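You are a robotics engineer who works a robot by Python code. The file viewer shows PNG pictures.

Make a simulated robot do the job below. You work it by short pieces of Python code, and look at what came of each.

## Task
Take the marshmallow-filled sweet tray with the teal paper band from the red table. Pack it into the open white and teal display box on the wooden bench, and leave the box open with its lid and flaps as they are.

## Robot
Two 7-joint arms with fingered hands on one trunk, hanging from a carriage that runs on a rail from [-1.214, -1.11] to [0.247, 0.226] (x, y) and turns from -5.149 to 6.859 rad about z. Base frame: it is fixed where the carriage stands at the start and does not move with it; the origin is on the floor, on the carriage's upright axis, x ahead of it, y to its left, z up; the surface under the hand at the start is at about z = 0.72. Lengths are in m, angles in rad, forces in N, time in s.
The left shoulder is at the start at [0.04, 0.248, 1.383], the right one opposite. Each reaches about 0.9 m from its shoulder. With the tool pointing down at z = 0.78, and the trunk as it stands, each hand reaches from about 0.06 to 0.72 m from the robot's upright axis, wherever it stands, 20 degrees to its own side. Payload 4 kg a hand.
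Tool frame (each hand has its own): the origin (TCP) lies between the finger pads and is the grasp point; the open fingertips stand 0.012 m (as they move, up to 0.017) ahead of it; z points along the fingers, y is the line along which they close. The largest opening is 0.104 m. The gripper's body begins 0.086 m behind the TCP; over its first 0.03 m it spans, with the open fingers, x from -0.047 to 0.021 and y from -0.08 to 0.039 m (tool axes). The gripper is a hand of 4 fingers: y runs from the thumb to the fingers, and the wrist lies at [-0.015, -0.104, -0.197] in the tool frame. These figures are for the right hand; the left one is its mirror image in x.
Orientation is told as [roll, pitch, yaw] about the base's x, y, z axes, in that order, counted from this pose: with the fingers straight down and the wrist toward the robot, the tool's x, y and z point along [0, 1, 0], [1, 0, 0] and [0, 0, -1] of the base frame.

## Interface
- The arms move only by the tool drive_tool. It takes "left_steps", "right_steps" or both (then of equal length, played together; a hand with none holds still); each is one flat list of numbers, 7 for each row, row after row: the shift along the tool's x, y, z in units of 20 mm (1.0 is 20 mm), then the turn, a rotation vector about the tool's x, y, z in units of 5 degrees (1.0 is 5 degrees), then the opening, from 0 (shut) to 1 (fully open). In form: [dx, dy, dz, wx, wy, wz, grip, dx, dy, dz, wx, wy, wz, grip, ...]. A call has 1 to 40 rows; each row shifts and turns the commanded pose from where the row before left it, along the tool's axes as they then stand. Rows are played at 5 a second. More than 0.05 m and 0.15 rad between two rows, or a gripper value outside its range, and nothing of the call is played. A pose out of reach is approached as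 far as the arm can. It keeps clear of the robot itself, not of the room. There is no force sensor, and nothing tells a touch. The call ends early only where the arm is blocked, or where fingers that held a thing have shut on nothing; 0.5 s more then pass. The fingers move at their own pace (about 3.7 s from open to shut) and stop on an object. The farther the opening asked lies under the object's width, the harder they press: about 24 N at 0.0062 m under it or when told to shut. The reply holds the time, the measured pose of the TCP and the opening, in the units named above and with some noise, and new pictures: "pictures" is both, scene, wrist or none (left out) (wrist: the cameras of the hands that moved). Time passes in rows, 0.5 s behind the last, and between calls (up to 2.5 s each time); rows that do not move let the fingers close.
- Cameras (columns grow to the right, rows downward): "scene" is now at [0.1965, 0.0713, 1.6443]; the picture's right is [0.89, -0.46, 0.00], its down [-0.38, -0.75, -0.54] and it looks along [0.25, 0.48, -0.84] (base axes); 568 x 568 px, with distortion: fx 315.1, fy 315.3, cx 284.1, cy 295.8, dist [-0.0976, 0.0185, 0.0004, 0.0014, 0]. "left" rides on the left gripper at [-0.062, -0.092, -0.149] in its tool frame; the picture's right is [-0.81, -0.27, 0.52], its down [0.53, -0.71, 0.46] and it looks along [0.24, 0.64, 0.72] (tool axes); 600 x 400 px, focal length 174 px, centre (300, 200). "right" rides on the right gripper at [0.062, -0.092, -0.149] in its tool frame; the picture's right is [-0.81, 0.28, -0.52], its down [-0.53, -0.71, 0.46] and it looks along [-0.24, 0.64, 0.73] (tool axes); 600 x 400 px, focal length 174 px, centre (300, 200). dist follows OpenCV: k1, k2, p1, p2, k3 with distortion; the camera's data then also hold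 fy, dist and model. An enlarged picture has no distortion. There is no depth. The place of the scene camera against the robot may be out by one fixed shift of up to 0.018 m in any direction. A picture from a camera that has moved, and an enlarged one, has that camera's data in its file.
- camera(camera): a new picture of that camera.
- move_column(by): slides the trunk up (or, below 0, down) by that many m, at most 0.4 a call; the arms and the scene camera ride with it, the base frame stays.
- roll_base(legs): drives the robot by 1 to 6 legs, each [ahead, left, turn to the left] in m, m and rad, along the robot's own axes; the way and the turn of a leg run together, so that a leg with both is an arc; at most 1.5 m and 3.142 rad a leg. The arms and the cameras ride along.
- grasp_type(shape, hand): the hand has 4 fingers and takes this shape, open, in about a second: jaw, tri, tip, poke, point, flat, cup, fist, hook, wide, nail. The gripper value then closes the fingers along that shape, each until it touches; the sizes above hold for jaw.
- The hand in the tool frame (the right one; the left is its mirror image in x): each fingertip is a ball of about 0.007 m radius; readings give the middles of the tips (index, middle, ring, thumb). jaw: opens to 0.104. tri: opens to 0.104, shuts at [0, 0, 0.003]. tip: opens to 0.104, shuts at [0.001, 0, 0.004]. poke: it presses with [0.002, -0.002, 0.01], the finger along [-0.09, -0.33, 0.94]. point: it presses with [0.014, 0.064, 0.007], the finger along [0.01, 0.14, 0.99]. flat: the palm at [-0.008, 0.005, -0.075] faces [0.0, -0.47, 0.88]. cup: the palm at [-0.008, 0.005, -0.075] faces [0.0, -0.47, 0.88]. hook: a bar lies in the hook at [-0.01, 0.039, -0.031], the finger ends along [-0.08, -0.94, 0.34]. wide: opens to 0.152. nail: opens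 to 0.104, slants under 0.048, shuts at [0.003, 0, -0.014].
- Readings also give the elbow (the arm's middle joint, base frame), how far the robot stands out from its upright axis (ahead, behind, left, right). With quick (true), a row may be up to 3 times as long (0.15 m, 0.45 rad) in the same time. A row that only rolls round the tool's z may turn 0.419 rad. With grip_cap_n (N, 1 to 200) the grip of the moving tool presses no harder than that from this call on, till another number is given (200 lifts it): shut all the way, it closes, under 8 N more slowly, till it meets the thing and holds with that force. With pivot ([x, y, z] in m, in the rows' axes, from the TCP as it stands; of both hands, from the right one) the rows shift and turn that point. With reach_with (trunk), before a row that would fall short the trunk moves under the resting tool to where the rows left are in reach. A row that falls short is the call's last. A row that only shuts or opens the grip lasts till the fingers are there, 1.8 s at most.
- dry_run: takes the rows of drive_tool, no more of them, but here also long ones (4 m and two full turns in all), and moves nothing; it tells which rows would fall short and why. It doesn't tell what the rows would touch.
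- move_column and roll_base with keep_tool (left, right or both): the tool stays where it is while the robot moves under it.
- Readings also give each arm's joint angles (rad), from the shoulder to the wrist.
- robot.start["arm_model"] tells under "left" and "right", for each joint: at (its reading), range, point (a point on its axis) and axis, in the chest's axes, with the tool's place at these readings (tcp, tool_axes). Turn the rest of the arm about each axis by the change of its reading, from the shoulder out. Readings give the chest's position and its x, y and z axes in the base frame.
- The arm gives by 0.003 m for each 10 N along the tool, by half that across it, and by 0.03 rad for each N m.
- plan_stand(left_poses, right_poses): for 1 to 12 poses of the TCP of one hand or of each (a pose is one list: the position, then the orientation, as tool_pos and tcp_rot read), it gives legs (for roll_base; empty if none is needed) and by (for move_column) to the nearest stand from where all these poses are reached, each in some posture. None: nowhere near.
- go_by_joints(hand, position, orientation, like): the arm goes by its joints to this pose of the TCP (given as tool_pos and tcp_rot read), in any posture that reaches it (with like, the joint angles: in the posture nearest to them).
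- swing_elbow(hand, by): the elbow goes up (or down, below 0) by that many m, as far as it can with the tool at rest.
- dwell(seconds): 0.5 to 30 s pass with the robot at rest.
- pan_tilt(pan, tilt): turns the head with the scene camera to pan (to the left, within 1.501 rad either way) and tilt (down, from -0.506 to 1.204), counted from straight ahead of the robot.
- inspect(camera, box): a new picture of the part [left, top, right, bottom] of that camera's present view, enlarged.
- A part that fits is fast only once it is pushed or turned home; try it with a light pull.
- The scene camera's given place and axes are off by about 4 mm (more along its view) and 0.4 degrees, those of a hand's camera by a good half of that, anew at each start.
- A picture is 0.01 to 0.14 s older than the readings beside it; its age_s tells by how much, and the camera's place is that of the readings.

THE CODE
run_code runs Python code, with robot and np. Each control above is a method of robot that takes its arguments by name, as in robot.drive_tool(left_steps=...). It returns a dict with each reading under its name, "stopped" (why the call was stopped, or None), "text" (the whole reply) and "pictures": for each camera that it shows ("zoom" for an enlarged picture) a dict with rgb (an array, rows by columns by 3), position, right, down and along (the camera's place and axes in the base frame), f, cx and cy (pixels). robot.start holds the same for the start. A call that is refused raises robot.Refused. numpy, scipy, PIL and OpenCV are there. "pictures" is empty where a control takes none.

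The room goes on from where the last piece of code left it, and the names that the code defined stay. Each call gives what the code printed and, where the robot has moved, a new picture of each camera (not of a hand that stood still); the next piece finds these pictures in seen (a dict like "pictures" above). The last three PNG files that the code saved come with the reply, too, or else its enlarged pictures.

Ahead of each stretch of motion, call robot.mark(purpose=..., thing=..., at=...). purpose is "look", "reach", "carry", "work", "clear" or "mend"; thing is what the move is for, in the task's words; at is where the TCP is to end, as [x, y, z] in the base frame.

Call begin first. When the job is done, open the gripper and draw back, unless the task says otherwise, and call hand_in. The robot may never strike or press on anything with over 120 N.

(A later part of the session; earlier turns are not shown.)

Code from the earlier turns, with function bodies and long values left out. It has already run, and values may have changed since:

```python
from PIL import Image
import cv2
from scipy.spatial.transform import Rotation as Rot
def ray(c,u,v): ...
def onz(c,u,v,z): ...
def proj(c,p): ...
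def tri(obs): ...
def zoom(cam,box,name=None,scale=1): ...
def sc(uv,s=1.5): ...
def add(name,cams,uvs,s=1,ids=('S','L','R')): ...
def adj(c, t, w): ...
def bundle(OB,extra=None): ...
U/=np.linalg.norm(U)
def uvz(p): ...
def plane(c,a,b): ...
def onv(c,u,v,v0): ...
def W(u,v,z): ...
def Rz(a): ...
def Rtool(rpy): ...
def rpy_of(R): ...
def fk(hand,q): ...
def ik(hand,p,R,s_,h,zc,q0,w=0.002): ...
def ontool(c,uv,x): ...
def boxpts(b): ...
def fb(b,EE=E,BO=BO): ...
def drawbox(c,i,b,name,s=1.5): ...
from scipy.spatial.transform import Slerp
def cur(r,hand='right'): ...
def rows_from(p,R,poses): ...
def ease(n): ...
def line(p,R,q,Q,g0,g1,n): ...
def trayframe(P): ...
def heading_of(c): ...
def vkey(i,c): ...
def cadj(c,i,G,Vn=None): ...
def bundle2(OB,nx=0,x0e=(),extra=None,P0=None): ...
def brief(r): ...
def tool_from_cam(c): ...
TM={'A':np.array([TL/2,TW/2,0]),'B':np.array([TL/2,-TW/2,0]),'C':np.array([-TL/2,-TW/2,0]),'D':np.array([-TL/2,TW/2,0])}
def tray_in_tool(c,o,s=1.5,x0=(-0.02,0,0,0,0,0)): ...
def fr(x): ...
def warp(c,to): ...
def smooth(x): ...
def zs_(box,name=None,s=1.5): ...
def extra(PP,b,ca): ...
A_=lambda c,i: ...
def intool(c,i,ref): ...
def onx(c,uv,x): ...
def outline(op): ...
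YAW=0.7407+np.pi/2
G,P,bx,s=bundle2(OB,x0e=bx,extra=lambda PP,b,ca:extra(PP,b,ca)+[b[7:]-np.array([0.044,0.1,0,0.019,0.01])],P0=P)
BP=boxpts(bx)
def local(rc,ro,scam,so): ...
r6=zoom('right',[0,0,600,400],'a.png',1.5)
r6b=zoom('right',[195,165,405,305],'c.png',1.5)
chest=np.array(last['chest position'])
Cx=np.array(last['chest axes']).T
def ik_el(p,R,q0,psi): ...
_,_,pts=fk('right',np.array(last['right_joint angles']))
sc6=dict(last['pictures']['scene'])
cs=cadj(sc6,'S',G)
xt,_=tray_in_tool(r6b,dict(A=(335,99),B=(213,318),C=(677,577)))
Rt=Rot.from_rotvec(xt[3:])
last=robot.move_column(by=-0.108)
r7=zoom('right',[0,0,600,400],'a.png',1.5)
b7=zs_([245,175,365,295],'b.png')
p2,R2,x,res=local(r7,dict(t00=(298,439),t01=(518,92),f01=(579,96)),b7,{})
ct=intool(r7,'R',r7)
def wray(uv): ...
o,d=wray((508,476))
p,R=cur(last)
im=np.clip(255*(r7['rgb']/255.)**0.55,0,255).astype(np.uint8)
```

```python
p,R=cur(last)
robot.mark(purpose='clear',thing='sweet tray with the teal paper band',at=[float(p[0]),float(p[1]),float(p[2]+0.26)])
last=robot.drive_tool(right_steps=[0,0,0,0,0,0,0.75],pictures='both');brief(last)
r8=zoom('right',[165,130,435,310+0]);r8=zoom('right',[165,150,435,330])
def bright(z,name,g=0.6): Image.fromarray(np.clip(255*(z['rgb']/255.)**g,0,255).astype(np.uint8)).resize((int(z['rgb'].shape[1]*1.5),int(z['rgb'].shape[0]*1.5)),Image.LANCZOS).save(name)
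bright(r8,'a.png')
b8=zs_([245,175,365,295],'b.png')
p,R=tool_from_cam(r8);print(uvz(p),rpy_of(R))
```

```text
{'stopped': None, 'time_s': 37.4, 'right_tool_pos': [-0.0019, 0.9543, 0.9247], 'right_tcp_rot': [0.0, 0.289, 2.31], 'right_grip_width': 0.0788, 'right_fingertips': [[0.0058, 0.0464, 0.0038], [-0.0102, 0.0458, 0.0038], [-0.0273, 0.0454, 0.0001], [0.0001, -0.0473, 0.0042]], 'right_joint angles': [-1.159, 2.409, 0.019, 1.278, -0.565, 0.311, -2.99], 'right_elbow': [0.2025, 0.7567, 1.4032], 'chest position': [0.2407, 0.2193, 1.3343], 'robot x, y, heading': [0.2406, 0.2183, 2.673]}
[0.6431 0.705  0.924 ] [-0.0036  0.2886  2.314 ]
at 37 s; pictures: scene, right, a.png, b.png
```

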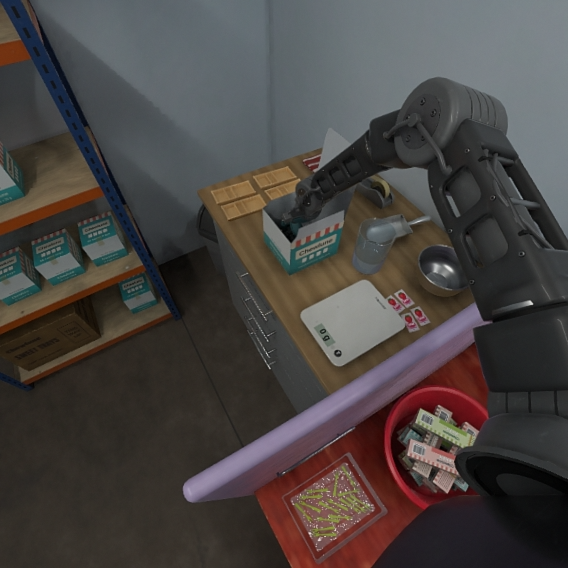

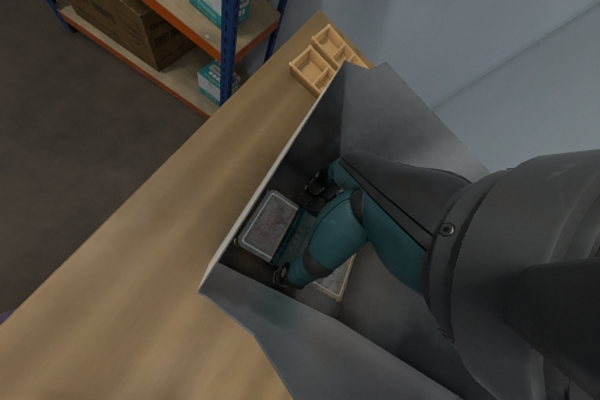

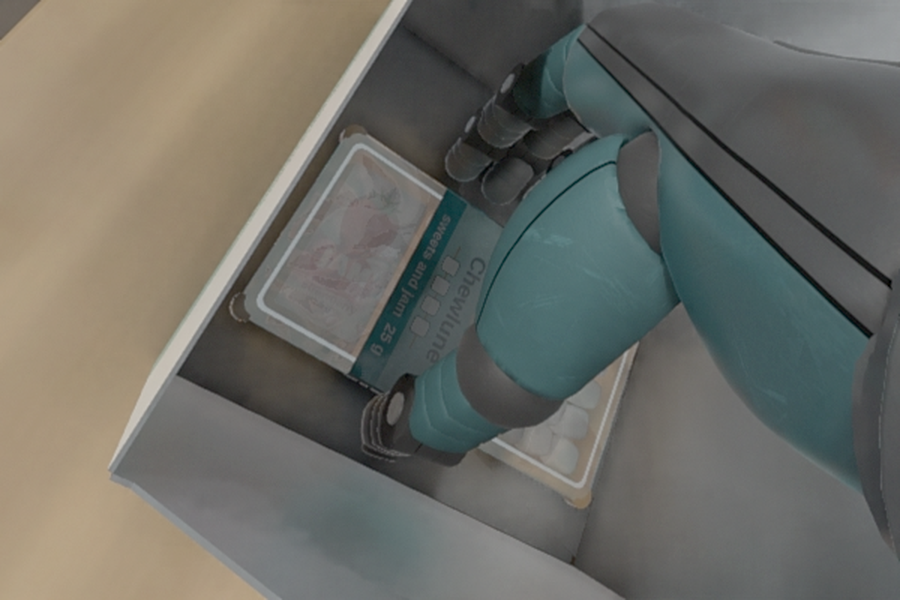

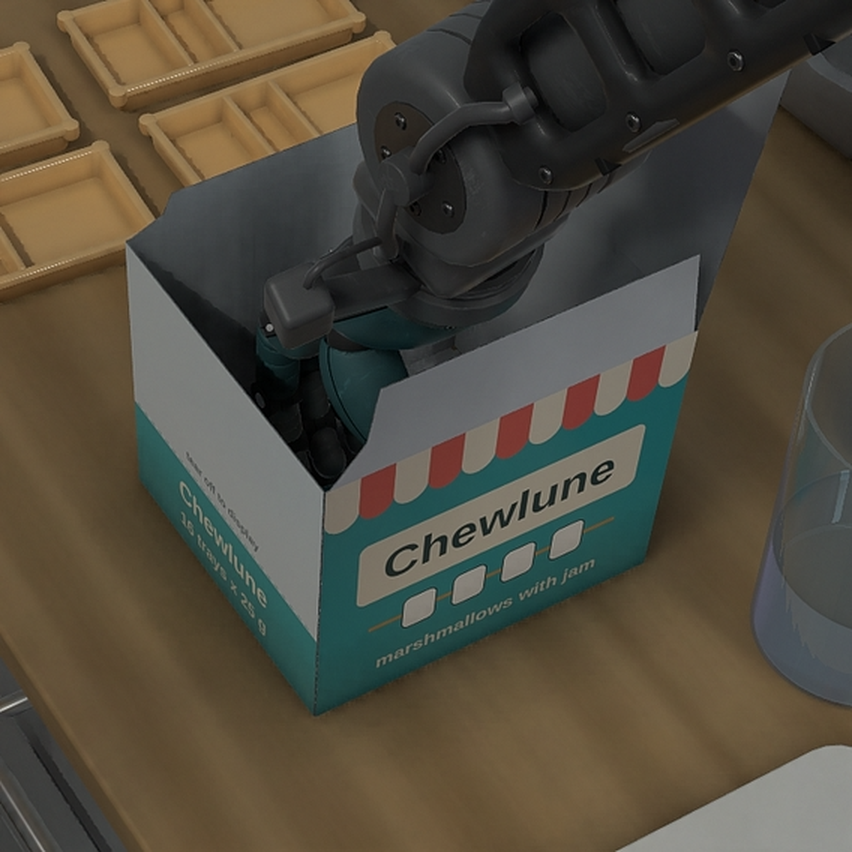

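```python
back=W(0.62,0.60,1.22)
robot.mark(purpose='clear',thing='sweet tray with the teal paper band',at=[float(x) for x in back])
last=robot.move_column(by=0.195);brief(last)
r9=zoom('right',[165,150,435,330]);bright(r9,'a.png',0.75)
p,R=cur(last);print(uvz(p))
if last['stopped'] is None and p[2]>1.11:
    mid=p+[0,0,0.06];sl=Slerp([0,1],Rot.from_matrix([R,Rtool([0,0.15,YAW])]))
    poses=[((1-a)**2*p+2*a*(1-a)*mid+a*a*back,sl(a).as_matrix(),0.75+0.25*a) for a in np.minimum(ease(8),1)]
    rows=rows_from(p,R,poses);chk=robot.dry_run(right_steps=rows)['text'];print(chk)
    if 'every row is in reach' in chk:
        last=robot.drive_tool(right_steps=rows,pictures='both');brief(last);print(last['text'].split('right_elbow')[1])
cs=robot.camera(camera='scene')['pictures']['scene'];m=proj(cs,W(0.67,0.716,1.04))
b9=zs_([m[0]-65,m[1]-65,m[0]+65,m[1]+65])
im=cv2.resize(b9['rgb'],None,fx=1.5,fy=1.5,interpolation=cv2.INTER_CUBIC).copy()
for k,q in list(BP.items())+[('lid',P['lid1'])]: cv2.circle(im,tuple(int(v) for v in proj(cadj(b9,'S',G),q)*1.5),4,(255,255,0),1)
Image.fromarray(im).save('b.png')
```

```text
{'stopped': None, 'time_s': 40.4, 'right_tool_pos': [-0.0014, 0.9548, 1.1191], 'right_tcp_rot': [0.0, 0.289, 2.31], 'right_grip_width': 0.0785, 'right_fingertips': [[0.0058, 0.0464, 0.0038], [-0.0102, 0.0458, 0.0038], [-0.0273, 0.0454, 0.0001], [0.0001, -0.0473, 0.0042]], 'right_joint angles': [-1.159, 2.407, 0.023, 1.276, -0.574, 0.312, -2.986], 'right_elbow': [0.2023, 0.7584, 1.5973], 'chest position': [0.2408, 0.2193, 1.5297], 'robot x, y, heading': [0.2406, 0.2183, 2.673]}
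[0.6433 0.7056 1.1191]
every row is in reach
right fingertips at the last pose, as now bent (base frame): [[0.018, 0.89, 1.209], [0.03, 0.902, 1.209], [0.041, 0.913, 1.213], [0.084, 0.827, 1.224]]
{'stopped': None, 'time_s': 43.0, 'right_tool_pos': [0.0516, 0.8622, 1.2208], 'right_tcp_rot': [0.001, 0.152, 2.311], 'right_grip_width': 0.101, 'right_fingertips': [[0.0058, 0.0571, 0.0034], [-0.0106, 0.0594, 0.0038], [-0.0281, 0.0587, 0.0], [0.0, -0.06, 0.002]], 'right_joint angles': [-0.471, 2.33, -0.305, 1.979, -1.95, 0.302, -1.719], 'right_elbow': [0.312, 0.7337, 1.71], 'chest position': [0.2402, 0.2192, 1.529], 'robot x, y, heading': [0.2406, 0.2183, 2.673]}
: [0.312, 0.7337, 1.71]
right joints allow a turn about the tool's z of: [2.618, -2.269]
trunk travel left (down, up): [-0.651, 0.112]
robot x, y, heading: [0.2406, 0.2183, 2.673]
stands out: [0.53, 0.098, 0.603, 0.564]
chest position: [0.2402, 0.2192, 1.529]
chest axes: [[-0.8949, 0.4463, 0.0], [-0.4463, -0.8949, -0.0001], [-0.0001, -0.0001, 1.0]]
head pan, tilt: [-0.899, 0.998]
at 43 s; pictures: scene, right, left, a.png, b.png
```

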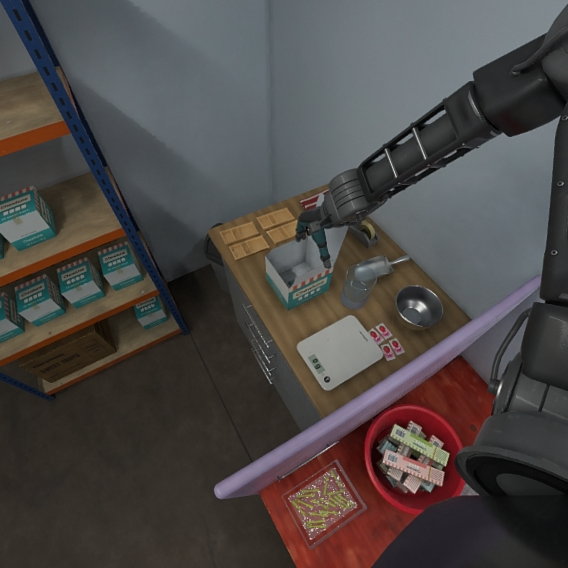

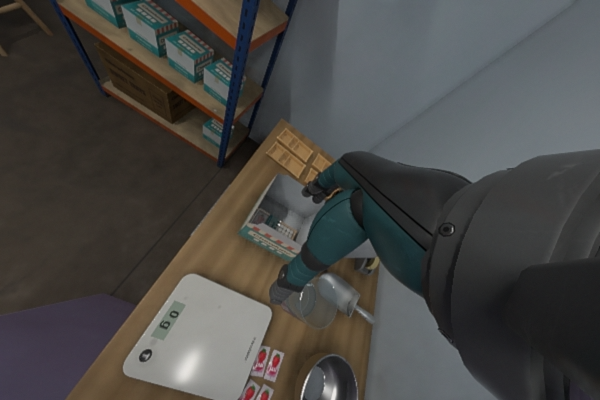

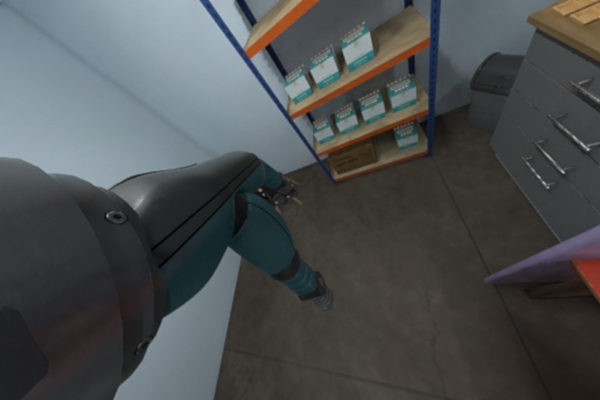

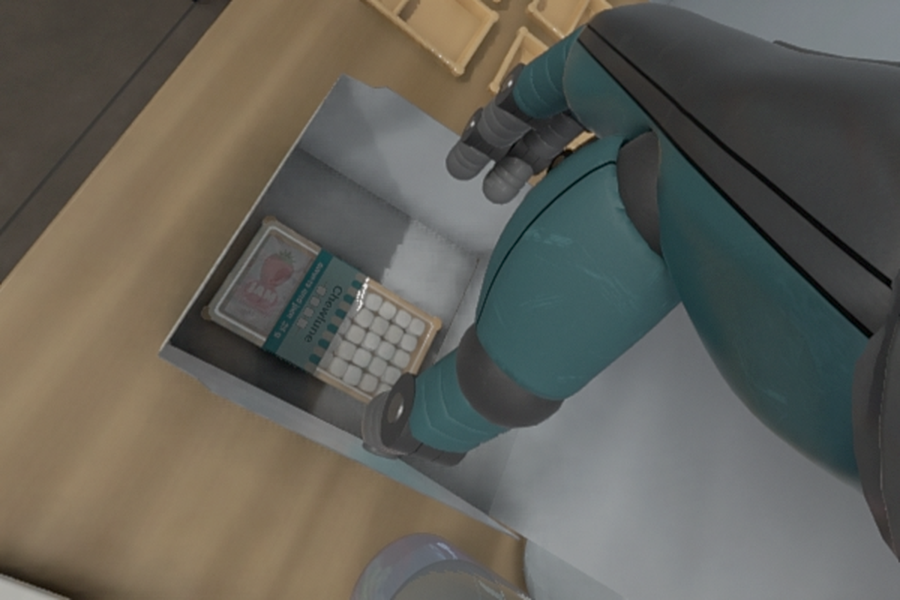

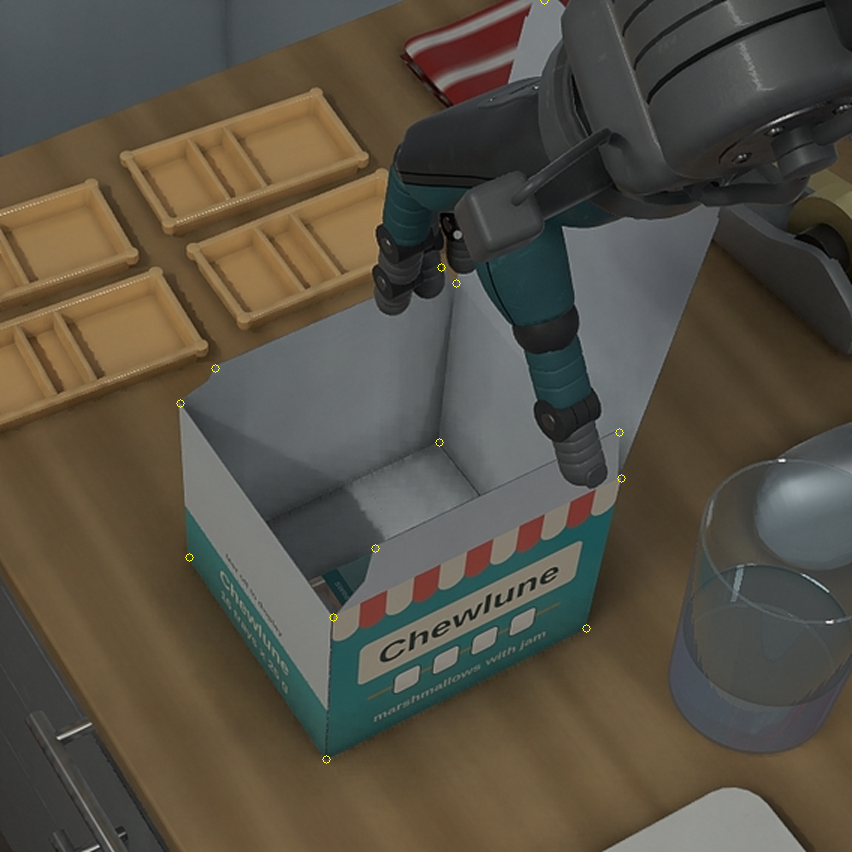

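Request:
hand_in()

```text
Handed in.
```

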